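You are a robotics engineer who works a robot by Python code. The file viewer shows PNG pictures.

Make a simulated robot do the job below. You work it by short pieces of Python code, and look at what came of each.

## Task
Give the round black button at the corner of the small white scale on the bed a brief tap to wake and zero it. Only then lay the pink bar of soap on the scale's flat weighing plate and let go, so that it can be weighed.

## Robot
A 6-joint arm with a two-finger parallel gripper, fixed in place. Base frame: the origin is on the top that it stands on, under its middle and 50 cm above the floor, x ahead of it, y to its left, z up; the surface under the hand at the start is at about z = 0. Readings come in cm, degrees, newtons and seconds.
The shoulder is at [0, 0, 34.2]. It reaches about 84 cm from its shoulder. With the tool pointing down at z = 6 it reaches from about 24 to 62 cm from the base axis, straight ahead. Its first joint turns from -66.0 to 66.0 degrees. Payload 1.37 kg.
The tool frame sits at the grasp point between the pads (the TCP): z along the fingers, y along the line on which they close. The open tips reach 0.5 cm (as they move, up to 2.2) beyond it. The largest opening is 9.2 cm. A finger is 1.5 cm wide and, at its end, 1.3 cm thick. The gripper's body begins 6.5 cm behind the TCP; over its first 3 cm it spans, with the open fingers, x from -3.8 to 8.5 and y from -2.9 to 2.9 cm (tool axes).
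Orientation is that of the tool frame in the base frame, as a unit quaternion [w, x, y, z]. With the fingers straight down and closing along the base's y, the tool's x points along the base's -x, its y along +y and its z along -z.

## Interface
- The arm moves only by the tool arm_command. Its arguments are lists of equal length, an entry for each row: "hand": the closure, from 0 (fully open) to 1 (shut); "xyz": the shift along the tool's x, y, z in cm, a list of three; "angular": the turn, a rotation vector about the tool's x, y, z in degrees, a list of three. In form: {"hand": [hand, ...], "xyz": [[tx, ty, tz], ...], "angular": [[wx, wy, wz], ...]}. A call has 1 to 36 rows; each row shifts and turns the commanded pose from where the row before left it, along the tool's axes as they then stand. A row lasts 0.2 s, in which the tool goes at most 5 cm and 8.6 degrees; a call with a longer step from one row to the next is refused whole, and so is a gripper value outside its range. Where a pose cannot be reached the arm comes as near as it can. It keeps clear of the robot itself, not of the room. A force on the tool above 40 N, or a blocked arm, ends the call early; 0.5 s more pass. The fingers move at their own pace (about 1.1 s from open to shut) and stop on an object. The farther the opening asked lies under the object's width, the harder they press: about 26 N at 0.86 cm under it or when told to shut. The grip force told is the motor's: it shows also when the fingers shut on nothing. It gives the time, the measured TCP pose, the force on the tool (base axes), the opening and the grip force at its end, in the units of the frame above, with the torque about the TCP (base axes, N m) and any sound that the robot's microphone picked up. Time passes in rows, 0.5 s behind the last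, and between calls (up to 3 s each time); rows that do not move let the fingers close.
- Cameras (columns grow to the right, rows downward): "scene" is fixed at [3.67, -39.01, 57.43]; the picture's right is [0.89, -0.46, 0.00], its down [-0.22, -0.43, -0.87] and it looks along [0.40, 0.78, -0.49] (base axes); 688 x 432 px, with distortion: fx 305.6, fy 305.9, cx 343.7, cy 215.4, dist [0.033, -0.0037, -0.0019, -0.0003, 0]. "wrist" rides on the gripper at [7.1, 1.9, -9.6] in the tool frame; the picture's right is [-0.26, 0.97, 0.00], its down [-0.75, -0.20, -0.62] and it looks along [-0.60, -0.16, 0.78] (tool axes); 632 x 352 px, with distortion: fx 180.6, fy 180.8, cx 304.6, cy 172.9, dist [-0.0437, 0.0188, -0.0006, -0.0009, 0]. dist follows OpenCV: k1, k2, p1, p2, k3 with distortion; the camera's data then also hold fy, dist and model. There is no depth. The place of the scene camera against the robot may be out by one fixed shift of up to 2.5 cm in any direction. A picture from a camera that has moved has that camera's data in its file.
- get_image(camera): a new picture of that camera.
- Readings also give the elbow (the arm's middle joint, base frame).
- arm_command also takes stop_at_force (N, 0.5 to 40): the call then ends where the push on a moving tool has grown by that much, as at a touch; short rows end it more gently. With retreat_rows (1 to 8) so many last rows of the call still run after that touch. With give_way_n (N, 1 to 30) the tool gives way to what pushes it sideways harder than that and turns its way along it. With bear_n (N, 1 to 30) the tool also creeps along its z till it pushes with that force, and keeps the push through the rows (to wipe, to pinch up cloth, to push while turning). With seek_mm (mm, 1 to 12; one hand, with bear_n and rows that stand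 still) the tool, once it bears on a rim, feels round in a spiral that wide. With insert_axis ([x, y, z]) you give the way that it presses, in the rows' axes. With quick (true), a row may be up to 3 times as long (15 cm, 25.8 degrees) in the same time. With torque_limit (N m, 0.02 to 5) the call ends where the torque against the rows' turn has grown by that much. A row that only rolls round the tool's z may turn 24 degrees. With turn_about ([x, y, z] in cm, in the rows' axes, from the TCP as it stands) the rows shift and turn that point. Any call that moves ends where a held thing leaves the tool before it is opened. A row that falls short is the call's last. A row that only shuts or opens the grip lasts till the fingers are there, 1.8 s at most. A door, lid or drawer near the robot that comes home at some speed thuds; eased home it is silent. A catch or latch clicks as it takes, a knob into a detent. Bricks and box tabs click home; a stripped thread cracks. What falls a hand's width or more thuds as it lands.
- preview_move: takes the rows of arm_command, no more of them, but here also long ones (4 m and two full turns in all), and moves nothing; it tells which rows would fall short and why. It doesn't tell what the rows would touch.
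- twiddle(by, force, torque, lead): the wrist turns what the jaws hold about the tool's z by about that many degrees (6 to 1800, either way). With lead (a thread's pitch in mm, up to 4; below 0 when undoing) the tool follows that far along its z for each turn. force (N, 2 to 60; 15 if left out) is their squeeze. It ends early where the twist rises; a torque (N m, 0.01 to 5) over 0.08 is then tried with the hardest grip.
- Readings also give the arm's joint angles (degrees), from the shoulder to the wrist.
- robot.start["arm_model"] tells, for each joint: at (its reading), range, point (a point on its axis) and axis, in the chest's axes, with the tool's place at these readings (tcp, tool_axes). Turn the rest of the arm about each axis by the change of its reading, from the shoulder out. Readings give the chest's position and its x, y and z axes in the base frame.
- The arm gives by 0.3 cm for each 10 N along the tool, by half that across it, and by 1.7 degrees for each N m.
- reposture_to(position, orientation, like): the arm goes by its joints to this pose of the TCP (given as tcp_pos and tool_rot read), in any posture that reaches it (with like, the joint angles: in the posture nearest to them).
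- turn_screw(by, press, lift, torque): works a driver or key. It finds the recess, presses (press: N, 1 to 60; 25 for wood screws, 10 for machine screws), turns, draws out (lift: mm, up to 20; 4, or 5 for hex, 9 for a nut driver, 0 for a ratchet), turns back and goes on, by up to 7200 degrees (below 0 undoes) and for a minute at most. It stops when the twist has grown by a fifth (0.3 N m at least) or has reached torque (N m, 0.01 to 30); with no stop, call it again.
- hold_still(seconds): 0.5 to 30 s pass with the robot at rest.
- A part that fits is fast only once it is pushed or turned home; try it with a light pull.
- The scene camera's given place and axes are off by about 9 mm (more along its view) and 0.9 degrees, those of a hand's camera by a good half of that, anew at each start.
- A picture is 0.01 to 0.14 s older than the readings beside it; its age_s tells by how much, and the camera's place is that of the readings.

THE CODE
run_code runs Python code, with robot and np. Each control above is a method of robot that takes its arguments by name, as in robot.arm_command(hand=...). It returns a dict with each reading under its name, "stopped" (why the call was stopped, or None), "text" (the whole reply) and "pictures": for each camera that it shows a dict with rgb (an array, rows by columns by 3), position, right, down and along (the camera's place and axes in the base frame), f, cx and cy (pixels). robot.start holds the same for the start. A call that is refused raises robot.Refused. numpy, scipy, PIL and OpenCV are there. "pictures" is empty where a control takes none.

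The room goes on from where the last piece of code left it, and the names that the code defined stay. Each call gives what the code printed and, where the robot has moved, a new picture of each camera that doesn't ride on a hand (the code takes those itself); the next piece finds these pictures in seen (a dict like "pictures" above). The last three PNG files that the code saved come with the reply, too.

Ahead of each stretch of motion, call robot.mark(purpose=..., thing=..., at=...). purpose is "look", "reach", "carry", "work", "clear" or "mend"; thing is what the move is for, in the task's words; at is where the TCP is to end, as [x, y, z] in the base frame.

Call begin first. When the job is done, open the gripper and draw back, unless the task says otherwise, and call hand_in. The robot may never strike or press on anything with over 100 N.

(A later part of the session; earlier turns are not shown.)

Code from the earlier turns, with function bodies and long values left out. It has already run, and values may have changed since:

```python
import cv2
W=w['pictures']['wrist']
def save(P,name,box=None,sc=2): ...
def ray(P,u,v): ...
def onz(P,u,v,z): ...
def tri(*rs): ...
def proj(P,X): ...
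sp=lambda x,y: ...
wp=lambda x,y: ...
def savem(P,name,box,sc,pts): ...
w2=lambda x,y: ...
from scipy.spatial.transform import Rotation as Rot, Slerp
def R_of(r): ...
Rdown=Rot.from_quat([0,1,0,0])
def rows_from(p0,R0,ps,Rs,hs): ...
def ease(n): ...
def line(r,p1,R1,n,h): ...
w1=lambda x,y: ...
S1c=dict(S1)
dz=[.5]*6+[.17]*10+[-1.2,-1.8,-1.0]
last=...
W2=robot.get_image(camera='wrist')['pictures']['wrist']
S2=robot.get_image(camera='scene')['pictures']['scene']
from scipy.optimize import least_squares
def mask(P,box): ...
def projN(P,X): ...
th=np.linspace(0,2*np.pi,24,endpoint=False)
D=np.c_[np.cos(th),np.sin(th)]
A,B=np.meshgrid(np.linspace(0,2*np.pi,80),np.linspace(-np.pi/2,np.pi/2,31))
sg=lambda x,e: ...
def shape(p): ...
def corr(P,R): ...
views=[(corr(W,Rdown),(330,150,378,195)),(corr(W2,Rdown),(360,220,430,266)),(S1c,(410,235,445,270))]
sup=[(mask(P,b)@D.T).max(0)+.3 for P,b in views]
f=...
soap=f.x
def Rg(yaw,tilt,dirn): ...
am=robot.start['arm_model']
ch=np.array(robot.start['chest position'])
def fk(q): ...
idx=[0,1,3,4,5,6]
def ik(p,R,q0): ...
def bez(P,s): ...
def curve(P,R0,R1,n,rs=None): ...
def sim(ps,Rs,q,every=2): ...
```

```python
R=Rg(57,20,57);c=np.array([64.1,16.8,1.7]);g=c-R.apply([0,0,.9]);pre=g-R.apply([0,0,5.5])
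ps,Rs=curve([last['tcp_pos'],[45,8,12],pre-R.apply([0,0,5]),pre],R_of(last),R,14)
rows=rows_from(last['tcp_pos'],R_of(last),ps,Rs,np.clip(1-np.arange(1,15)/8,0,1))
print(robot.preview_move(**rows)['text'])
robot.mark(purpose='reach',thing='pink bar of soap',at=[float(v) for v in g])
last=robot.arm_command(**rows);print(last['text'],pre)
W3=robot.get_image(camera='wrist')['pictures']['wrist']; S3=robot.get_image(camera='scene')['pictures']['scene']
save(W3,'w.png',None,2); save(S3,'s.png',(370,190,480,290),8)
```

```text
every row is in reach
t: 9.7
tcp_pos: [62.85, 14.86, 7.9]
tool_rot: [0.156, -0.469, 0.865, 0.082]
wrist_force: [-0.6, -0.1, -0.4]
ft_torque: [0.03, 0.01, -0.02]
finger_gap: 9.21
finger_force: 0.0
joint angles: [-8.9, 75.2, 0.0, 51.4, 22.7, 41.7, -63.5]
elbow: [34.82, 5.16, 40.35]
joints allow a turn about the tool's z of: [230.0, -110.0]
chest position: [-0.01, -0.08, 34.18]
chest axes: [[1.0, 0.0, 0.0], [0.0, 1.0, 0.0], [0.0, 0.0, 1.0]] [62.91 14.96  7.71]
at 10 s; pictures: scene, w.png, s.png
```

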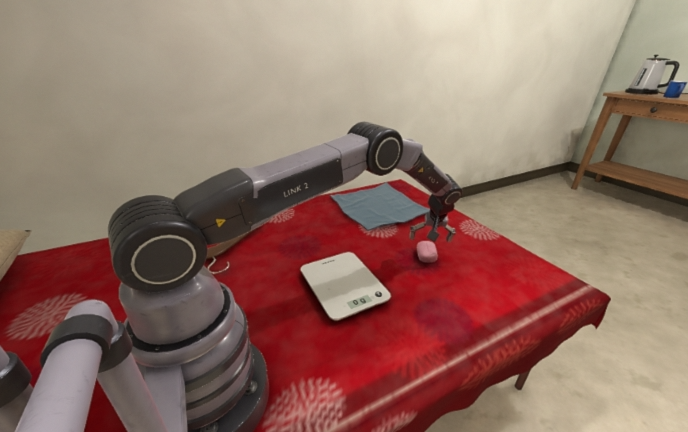

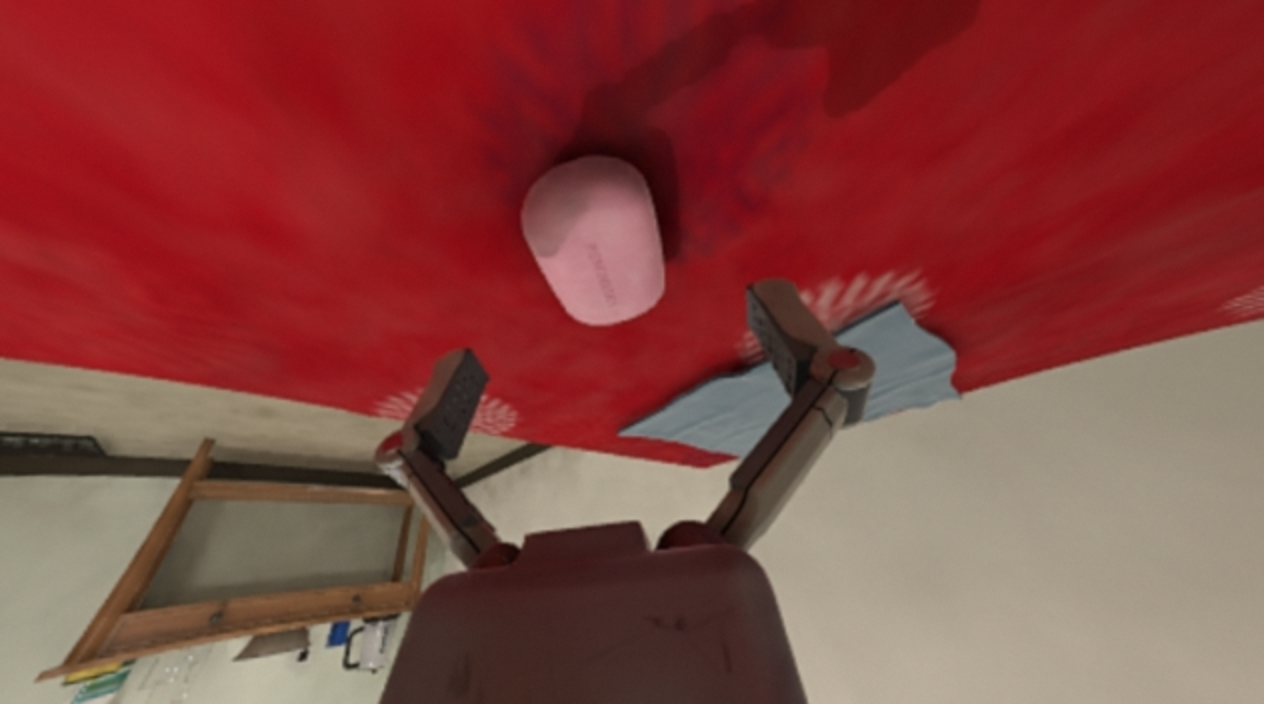

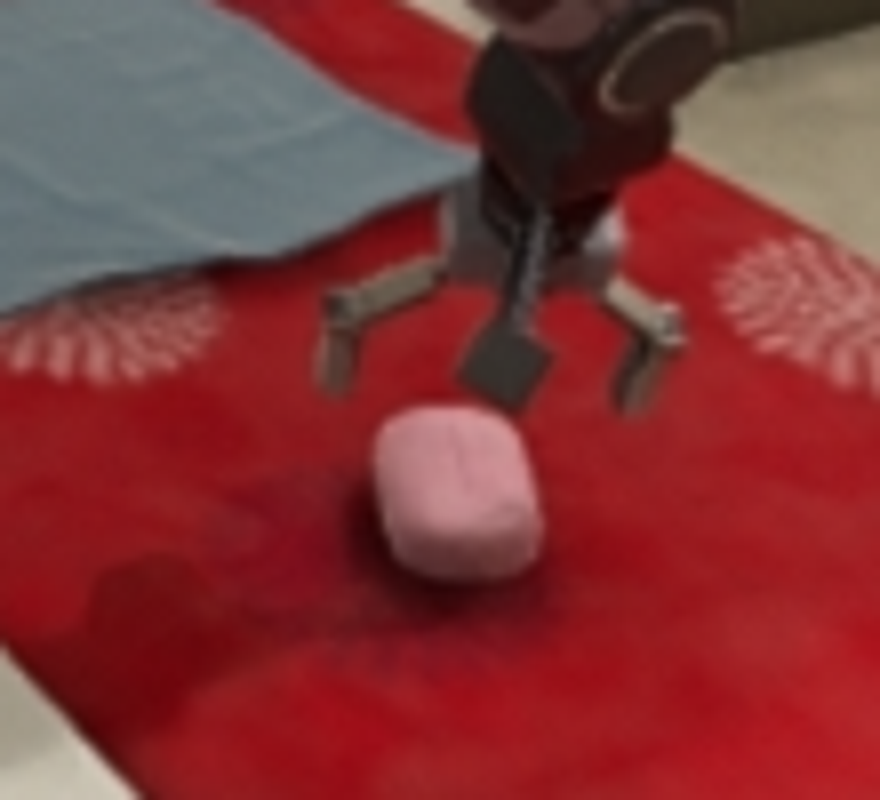

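```python
views=[(corr(W,Rdown),(330,150,378,195)),(corr(W2,Rdown),(360,220,430,266)),(corr(W3,R_of(last)),(250,70,345,170))]
sup=[(mask(P,b)@D.T).max(0)+.3 for P,b in views]
f=least_squares(lambda p:np.concatenate([((projN(P,shape(p)+[0,0,p[6]])@D.T).max(0)-s) for (P,b),s in zip(views,sup)]),[64,16.8,56,8,5,3,0])
print(f.x,np.abs(f.fun).reshape(3,-1).mean(1))
V=views[2][0]
print(tri(ray(views[0][0],*w2(390,472)),ray(V,*wp(590,245))),tri(ray(views[0][0],*w2(555,517)),ray(V,*wp(612,305))))
```

```text
[64.11 16.69 55.91  8.59  5.52  3.01  0.26] [0.39 1.3  1.01]
(array([63.1 , 14.96,  2.92]), [0.01, 0.01]) (array([65.38, 18.34,  2.96]), [0.06, 0.06])
at 10 s; pictures: none, as the robot has not moved
```

```python
R=Rg(56,20,56);c=np.array([64.15,16.7,1.55]);g=c-R.apply([0,0,.9])
rows=line(last,g,R,6,0.0)
robot.mark(purpose='reach',thing='pink bar of soap',at=[float(v) for v in g])
for h in (.25,.45,.65):
    rows['hand'].append(h);rows['xyz'].append([0,0,0]);rows['angular'].append([0,0,0])
last=robot.arm_command(**rows);print(last['text'],g)
W4=robot.get_image(camera='wrist')['pictures']['wrist']; S4=robot.get_image(camera='scene')['pictures']['scene']
save(W4,'w.png',None,2); save(S4,'s.png',(370,190,480,290),8)
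```

```text
t: 12.9
tcp_pos: [64.02, 16.5, 2.44]
tool_rot: [0.151, -0.465, 0.869, 0.08]
wrist_force: [-1.1, -0.9, 0.4]
mean force: [0.03, 0.23, 0.65]
ft_torque: [0.0, -0.02, -0.02]
finger_gap: 5.42
finger_force: 23.5
joint angles: [-10.3, 86.4, 0.0, 36.3, 20.1, 45.1, -58.8]
elbow: [35.4, 6.3, 33.61]
joints allow a turn about the tool's z of: [230.0, -110.0]
chest position: [-0.01, -0.08, 34.18]
chest axes: [[1.0, 0.0, 0.0], [0.0, 1.0, 0.0], [0.0, 0.0, 1.0]] [63.98 16.44  2.4 ]
at 13 s; pictures: scene, w.png, s.png
```

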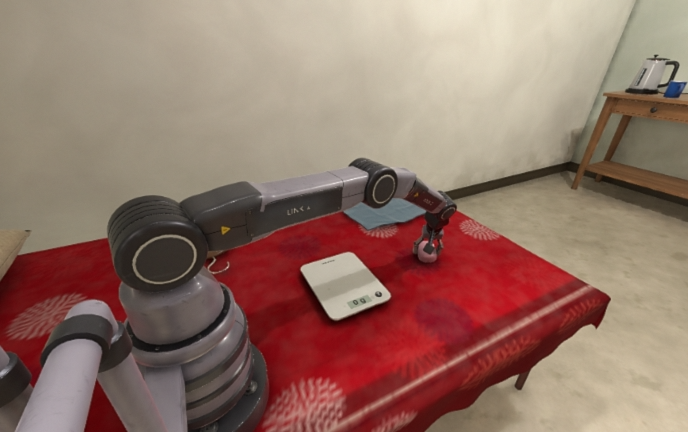

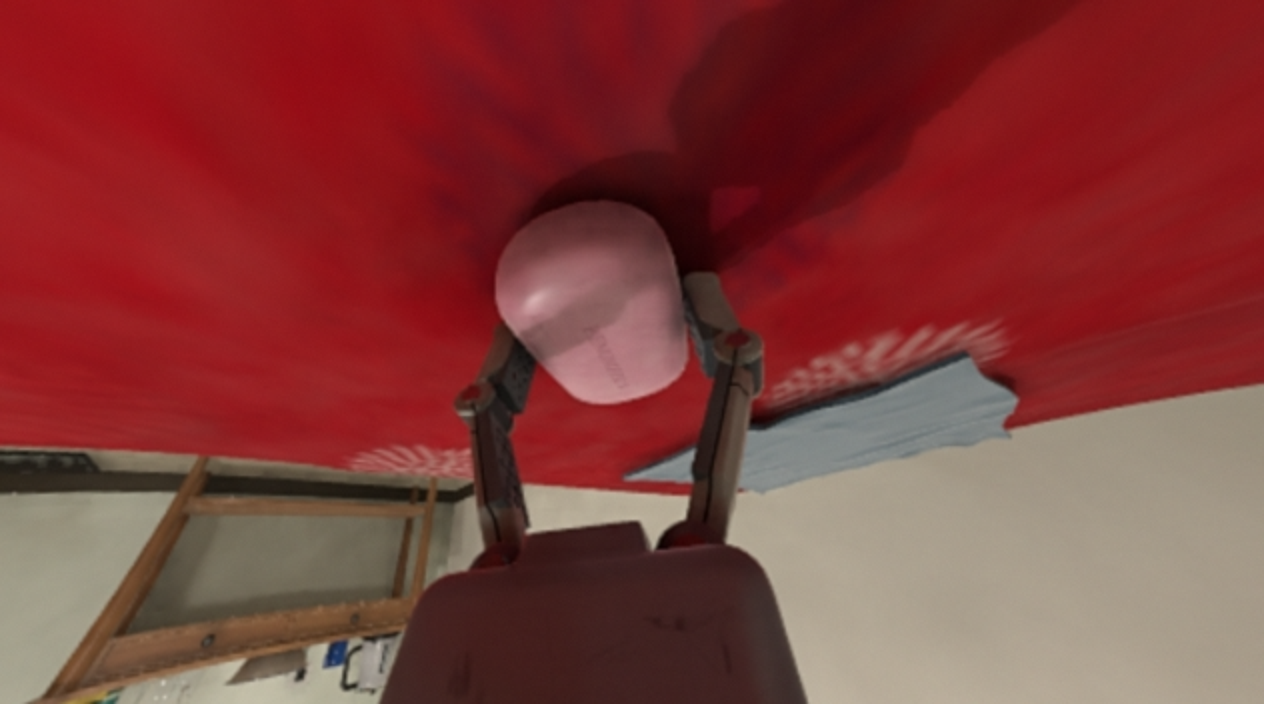

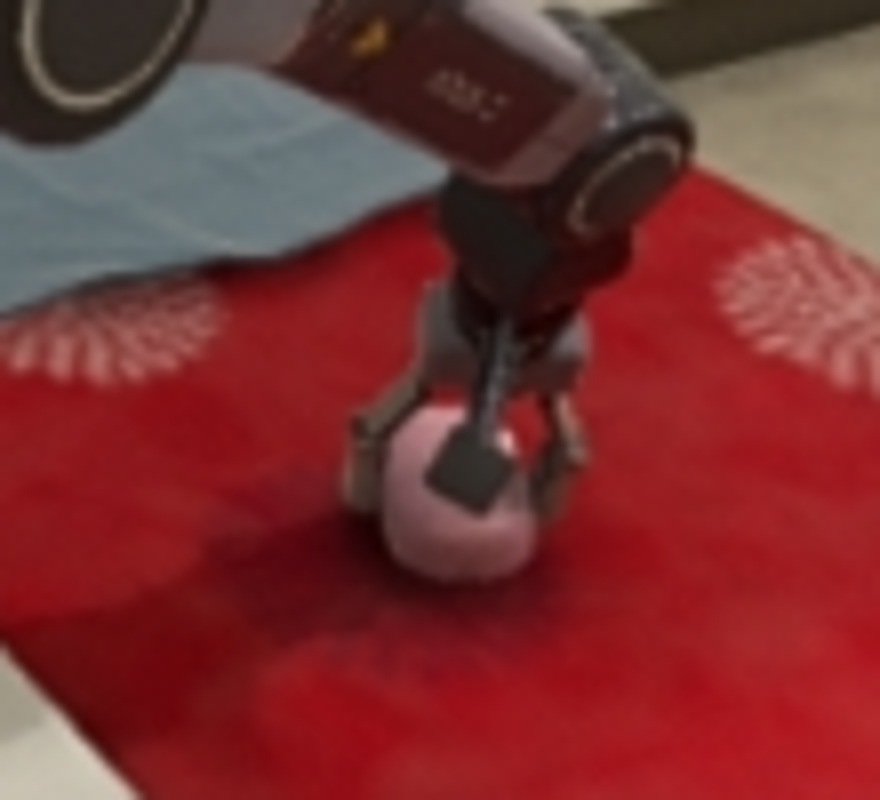

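```python
q0=np.array(last['joint angles']);p0=np.array(last['tcp_pos']);R0=R_of(last)
q0,e=ik(p0,R0,q0);print(q0,e)
def plan(yaw,n=18,zend=5.6):
    R1=Rot.from_euler('z',yaw-56.3,degrees=True)*R0
    p1=np.array([34.5,17.0,zend])-R1.apply([0,0,.9])*[1,1,0]
    q1,e=ik(p1,R1,[-26,56,0,126,10,-18,-10]);print(yaw,'end',q1,e)
    P=[p0,p0+[-3,-1,9],p1+[1,0,7],p1]
    ps=[];Rs=[];q=q0.copy()
    for s in ease(n):
        p=bez(P,s);k=np.clip((p0[0]-p[0])/(p0[0]-p1[0]),0,1)
        j4=q0[4]+(q1[4]-q0[4])*s;j6=q0[6]+(q1[6]-q0[6])*s
        def mk(x):return np.array([x[0],x[1],0,x[2],j4,x[3],j6])
        def F(x):
            a,b=fk(mk(x));up=(b*R0.inv()).apply([0,0,1]);return np.r_[(a-p)*10,up[:2]*5]
        q=mk(least_squares(F,q[[0,1,3,5]]).x);a,b=fk(q);ps.append(a);Rs.append(b)
        print('  ',a,q[idx],round(np.degrees(np.arccos(min(1,(b*R0.inv()).apply([0,0,1])[2]))),1))
    return ps,Rs
ps,Rs=plan(15)
rows=rows_from(p0,R0,ps,Rs,[.65]*len(ps))
print(np.linalg.norm(rows['xyz'],axis=1),np.linalg.norm(rows['angular'],axis=1))
print(robot.preview_move(**rows)['text'])
```

```text
[-10.47  86.79   0.    35.44  19.72  45.46 -58.22] 1.7053025658242404e-13
15 end [-28.79  55.11   0.   129.65  11.42 -24.32   2.58] 4.973799150320701e-14
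   [63.95 16.48  2.64] [-10.52  86.07  36.7   19.66  44.8  -57.76] 0.1
   [63.69 16.42  3.23] [-10.68  83.99  40.36  19.47  42.87 -56.39] 0.3
   [63.12 16.33  4.14] [-10.98  80.74  46.16  19.17  39.77 -54.15] 0.6
   [62.11 16.24  5.28] [-11.47  76.6   53.71  18.75  35.64 -51.11] 1.0
   [60.5  16.17  6.51] [-12.2   71.86  62.6   18.24  30.66 -47.36] 1.4
   [58.24 16.14  7.72] [-13.2   66.85  72.37  17.65  25.03 -43.02] 1.8
   [55.35 16.16  8.77] [-14.52  61.94  82.55  16.99  18.93 -38.22] 2.2
   [51.98 16.23  9.56] [-16.16  57.48  92.6   16.29  12.59 -33.1 ] 2.5
   [48.36 16.34 10.02] [-18.11  53.8  102.04  15.57   6.19 -27.82] 2.7
   [44.8  16.47 10.12] [-20.27  51.18 110.41  14.85  -0.05 -22.54] 2.7
   [41.56 16.6   9.87] [-22.48  49.75 117.36  14.15  -5.94 -17.43] 2.6
   [38.87 16.72  9.33] [-24.55  49.48 122.66  13.5  -11.25 -12.62] 2.3
   [36.85 16.81  8.57] [-26.27  50.15 126.31  12.9  -15.74  -8.28] 1.9
   [35.5  16.87  7.72] [-27.51  51.38 128.47  12.39 -19.25  -4.54] 1.4
   [34.73 16.9   6.9 ] [-28.26  52.78 129.47  11.98 -21.73  -1.5 ] 0.9
   [34.36 16.92  6.21] [-28.62  54.   129.74  11.67 -23.27   0.74] 0.4
   [34.23 16.92  5.76] [-28.76  54.82 129.7   11.48 -24.08   2.11] 0.1
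   [34.21 16.92  5.6 ] [-28.79  55.11 129.65  11.42 -24.32   2.58] 0.0
[0.22 0.65 1.07 1.53 2.03 2.56 3.07 3.46 3.64 3.57 3.25 2.75 2.16 1.59
 1.13 0.78 0.47 0.16] [0.54 1.58 2.48 3.2  3.67 3.9  3.87 3.63 3.24 2.79 2.37 2.09 1.95 1.89
 1.77 1.5  1.01 0.36]
every row is in reach
at 13 s; pictures: scene
```

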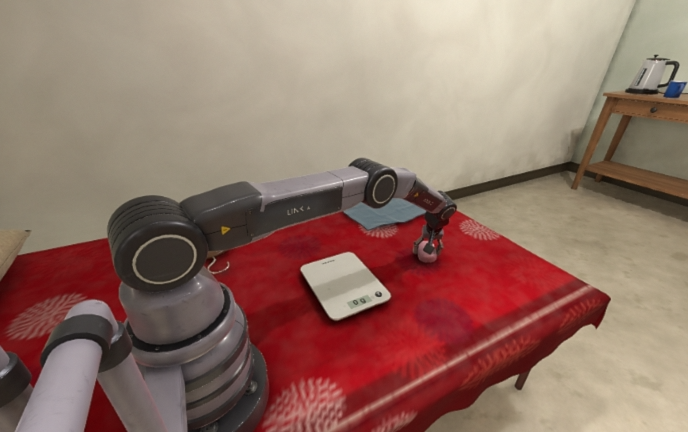

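```python
robot.mark(purpose='carry',thing='pink bar of soap',at=[34.2,16.9,4.2])
last=robot.arm_command(**rows);print(last['text'])
print((R_of(last)*R0.inv()).apply([0,0,1]))
W5=robot.get_image(camera='wrist')['pictures']['wrist']; S5=robot.get_image(camera='scene')['pictures']['scene']
save(W5,'w.png',None,2); save(S5,'s.png',(260,200,440,330),6)
```

```text
t: 16.9
tcp_pos: [34.15, 16.97, 5.57]
tool_rot: [0.17, -0.127, 0.977, 0.022]
wrist_force: [0.6, 0.1, -0.2]
ft_torque: [0.0, -0.01, 0.01]
finger_gap: 5.42
finger_force: 22.7
joint angles: [-28.6, 55.2, 0.0, 129.8, 10.9, -24.5, 3.0]
elbow: [27.27, 15.03, 52.37]
joints allow a turn about the tool's z of: [170.0, -170.0]
chest position: [-0.01, -0.08, 34.18]
chest axes: [[1.0, 0.0, 0.0], [0.0, 1.0, 0.0], [0.0, 0.0, 1.0]]
[-0. -0.  1.]
at 17 s; pictures: scene, w.png, s.png
```

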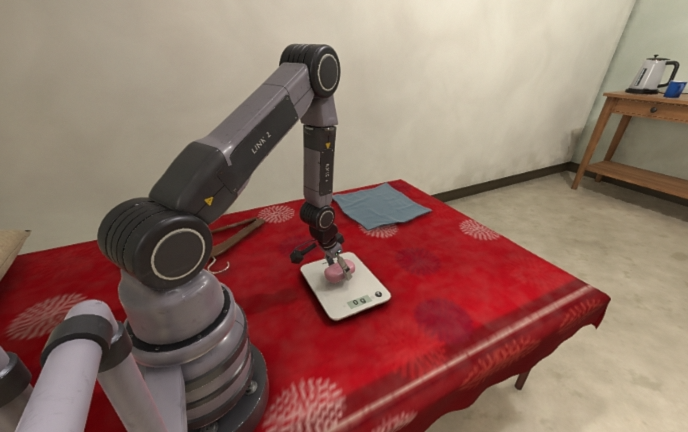

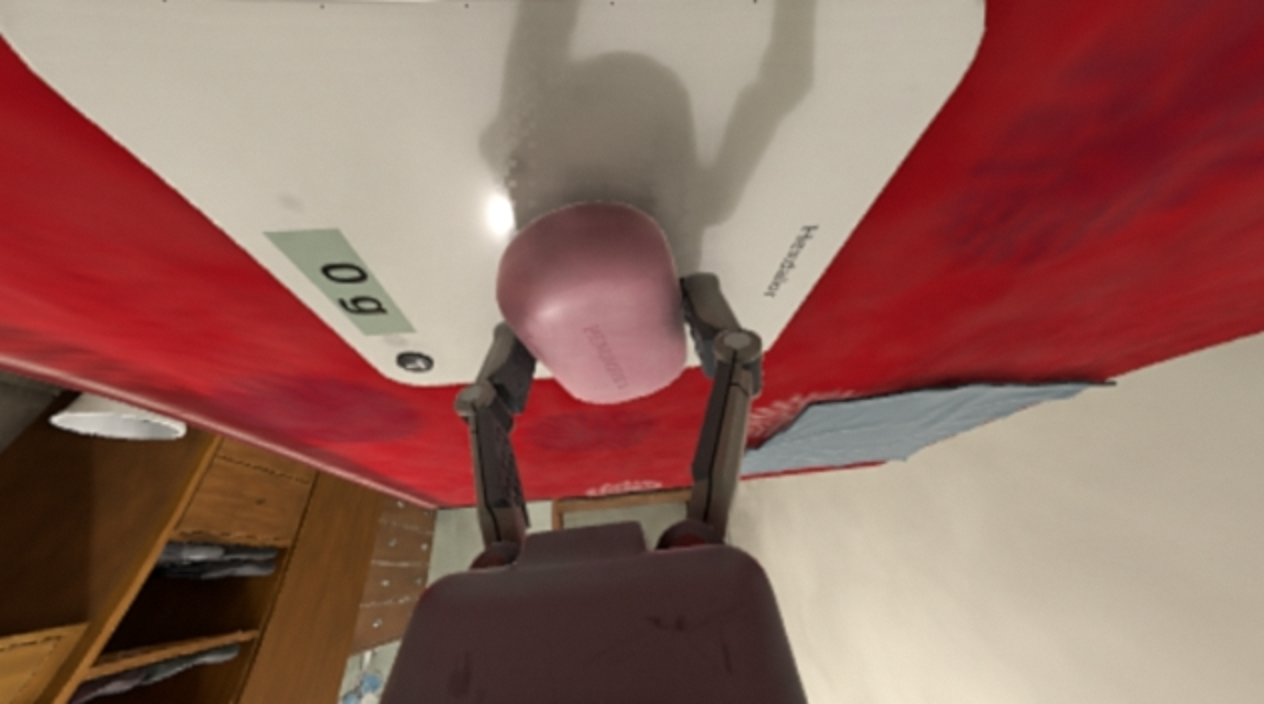

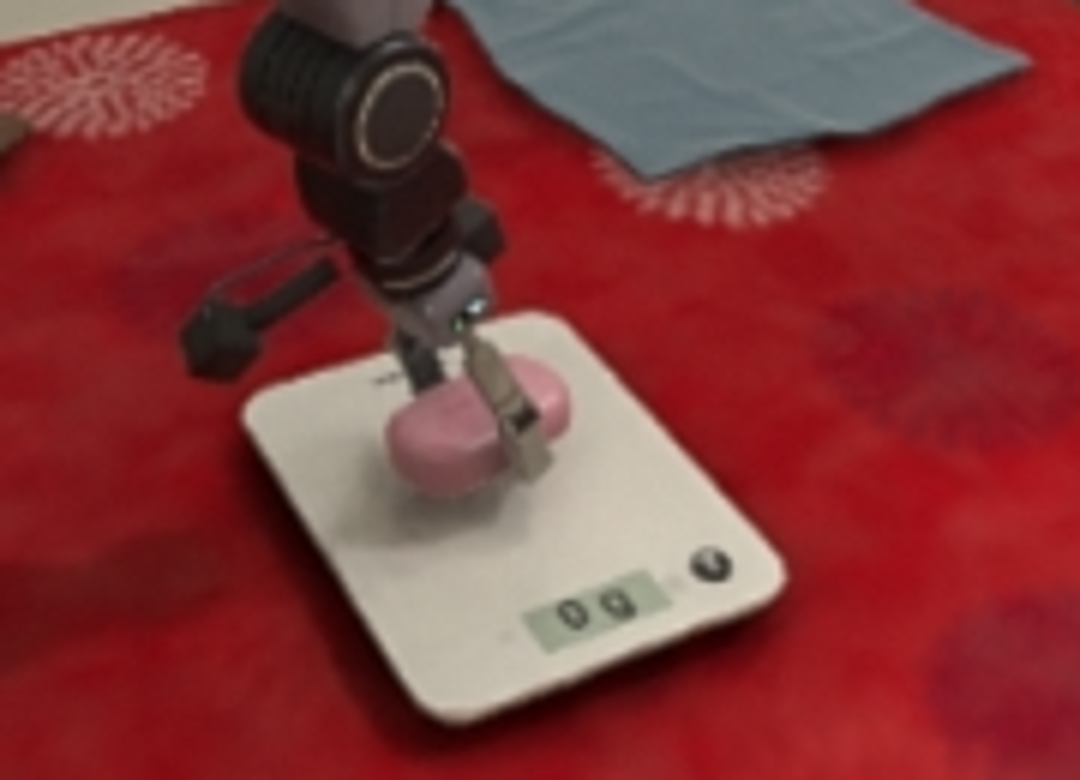

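```python
R=R_of(last)
dz=[.35,.3,.2]+[.14]*8
robot.mark(purpose='carry',thing='pink bar of soap',at=[34.15,16.97,4.2])
last=robot.arm_command(hand=[.65]*len(dz),xyz=[[float(v) for v in R.inv().apply([0,0,-d])] for d in dz],angular=[[0,0,0]]*len(dz),stop_at_force=2.5)
print(last['text'])
W6=robot.get_image(camera='wrist')['pictures']['wrist']; S6=robot.get_image(camera='scene')['pictures']['scene']
save(W6,'w.png',None,2); save(S6,'s.png',(260,200,440,330),6)
```

```text
t: 19.1
tcp_pos: [34.13, 16.96, 4.4]
tool_rot: [0.17, -0.127, 0.977, 0.022]
wrist_force: [-0.2, 0.3, -0.2]
ft_torque: [-0.04, 0.0, -0.03]
finger_gap: 5.49
finger_force: 23.0
joint angles: [-28.6, 57.5, 0.0, 129.1, 10.3, -26.1, 3.7]
elbow: [28.18, 15.37, 50.71]
joints allow a turn about the tool's z of: [170.0, -170.0]
chest position: [-0.01, -0.08, 34.18]
chest axes: [[1.0, 0.0, 0.0], [0.0, 1.0, 0.0], [0.0, 0.0, 1.0]]
stopped in row 9: the force on the tool changed by as much as was asked; the commanded pose now lies on the row's line, as far along as the tool got
at 19 s; pictures: scene, w.png, s.png
```

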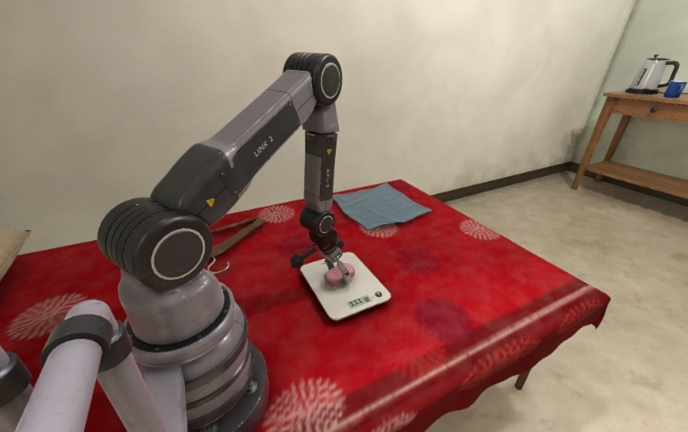

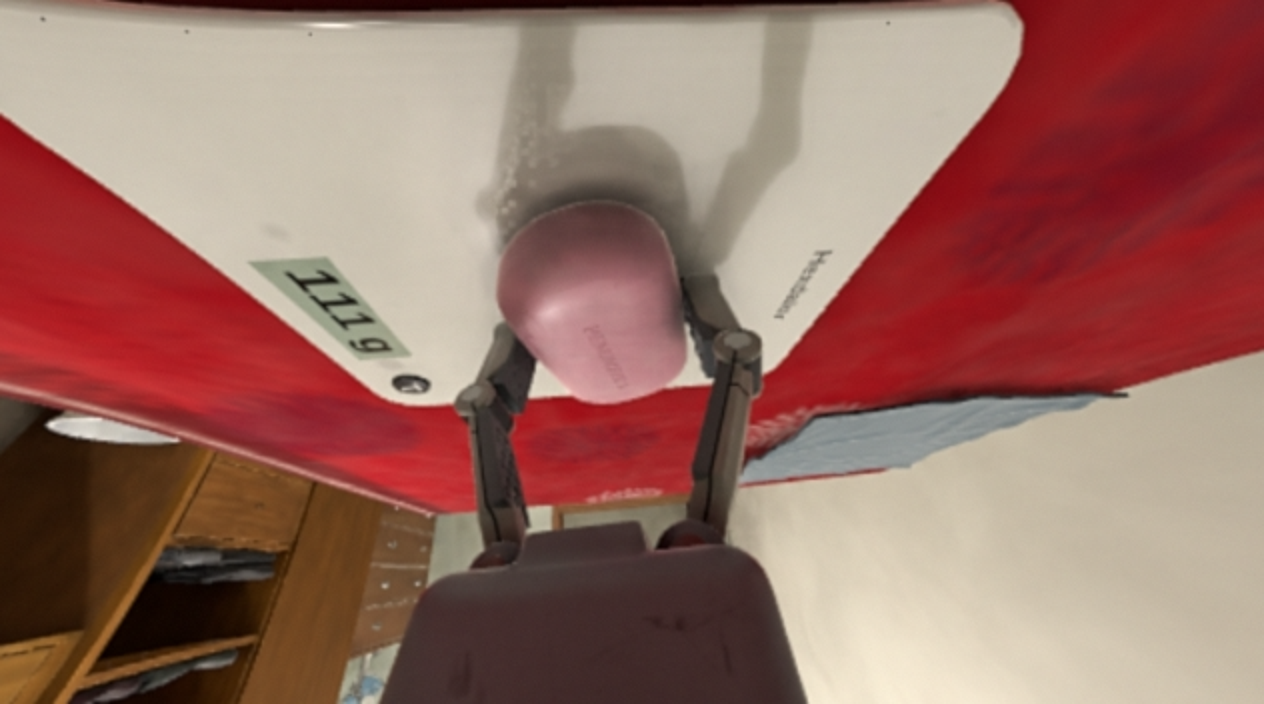

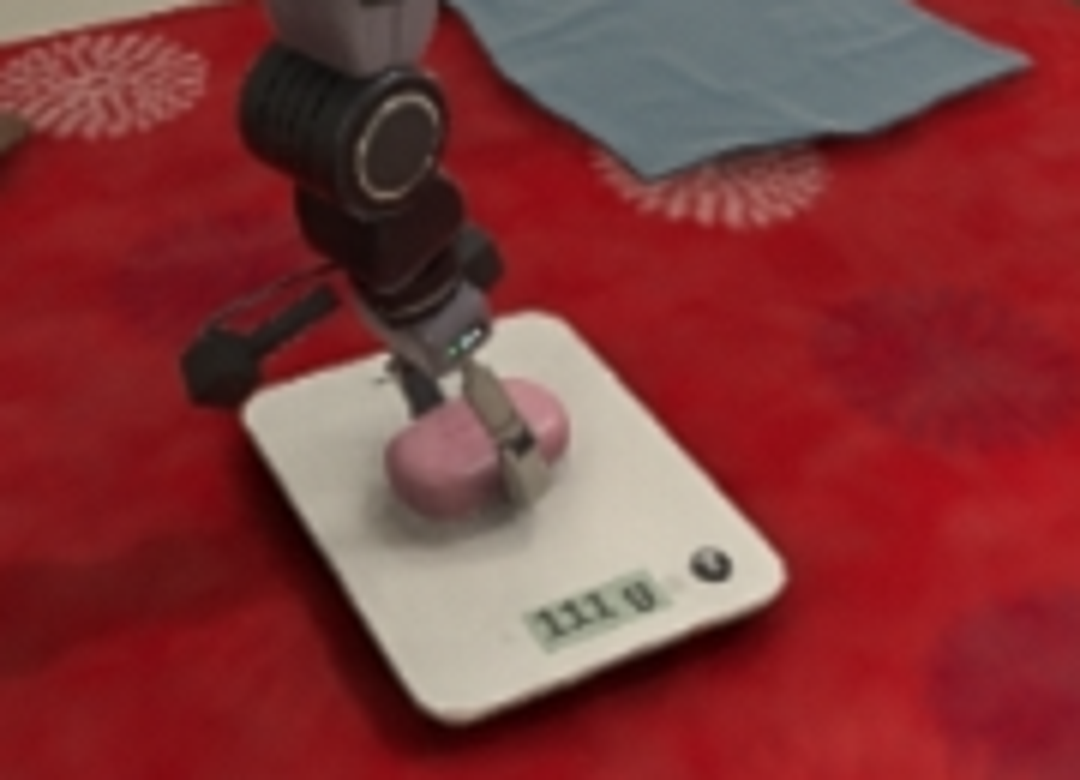

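```python
R=R_of(last);p1=np.array(last['tcp_pos'])+[0,0,13]
rows=line(last,p1,R,8,0.0)
rows={'hand':[0.1]+rows['hand'],'xyz':[[0,0,0]]+rows['xyz'],'angular':[[0,0,0]]+rows['angular']}
print(ik(p1,R,last['joint angles']),robot.preview_move(**rows)['text'])
robot.mark(purpose='clear',thing='pink bar of soap',at=[float(v) for v in p1])
last=robot.arm_command(**rows);print(last['text'])
W7=robot.get_image(camera='wrist')['pictures']['wrist']; S7=robot.get_image(camera='scene')['pictures']['scene']
save(W7,'w.png',None,2); save(S7,'s.png',(260,200,440,330),6)
```

```text
(array([-28.92,  33.54,   0.  , 133.2 ,  38.68,  -7.58, -25.12]), np.float64(1.4921397450962104e-13)) every row is in reach
t: 21.7
tcp_pos: [34.07, 16.95, 17.36]
tool_rot: [0.17, -0.127, 0.977, 0.022]
wrist_force: [0.3, 0.4, 0.1]
ft_torque: [-0.03, -0.02, -0.02]
finger_gap: 9.19
finger_force: 0.1
joint angles: [-28.8, 33.7, 0.0, 133.3, 36.5, -7.7, -23.1]
elbow: [19.96, 11.17, 62.4]
joints allow a turn about the tool's z of: [200.0, -150.0]
chest position: [-0.01, -0.08, 34.18]
chest axes: [[1.0, 0.0, 0.0], [0.0, 1.0, 0.0], [0.0, 0.0, 1.0]]
at 22 s; pictures: scene, w.png, s.png
```

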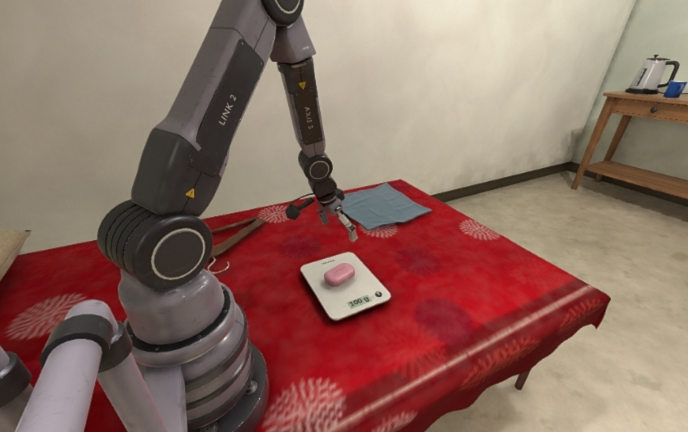

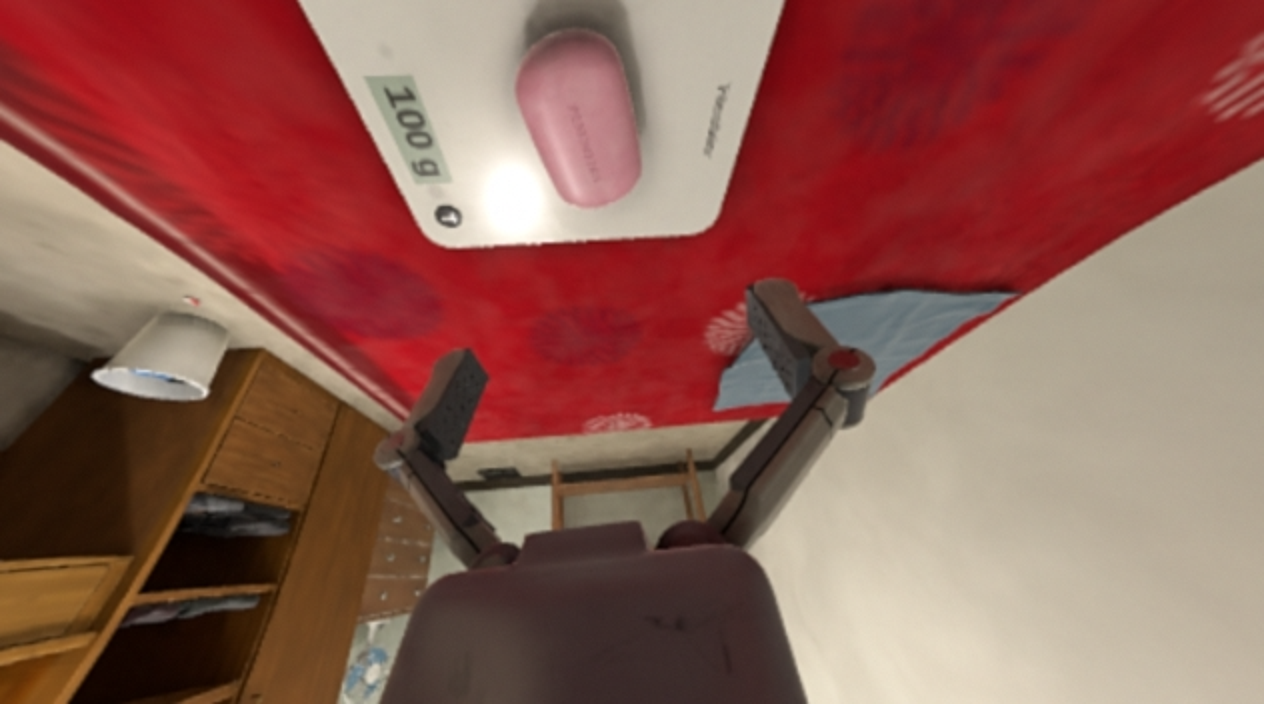

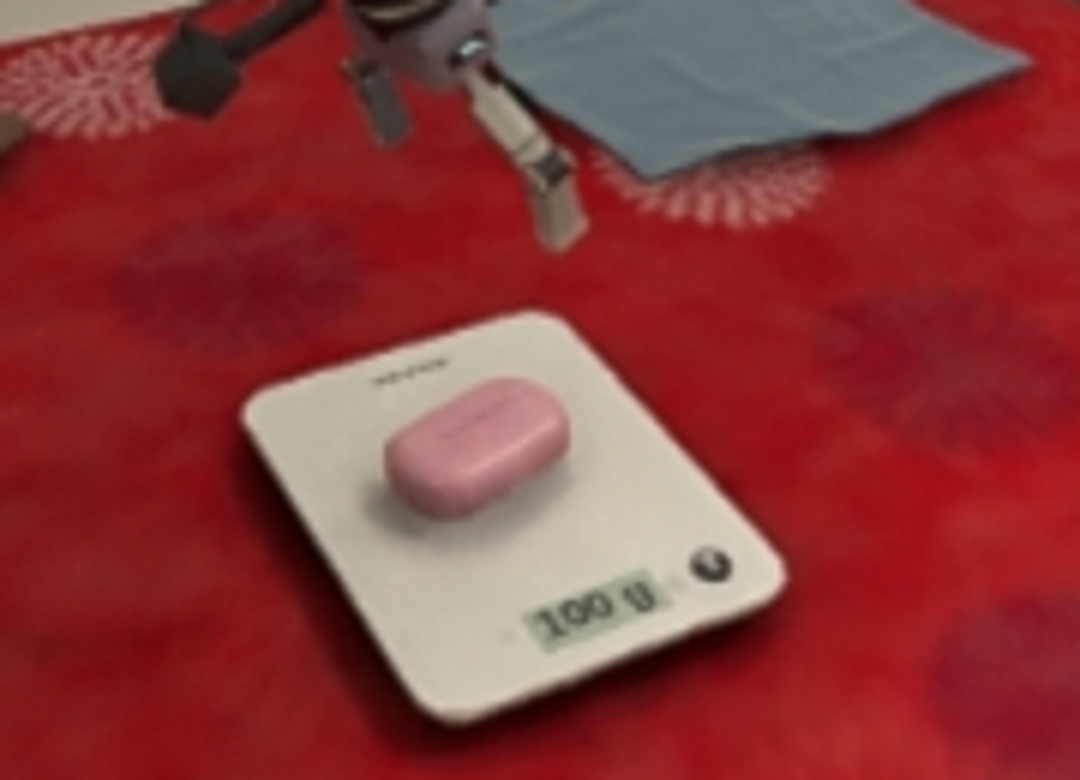

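Request:
hand_in()

```text
Handed in.
```

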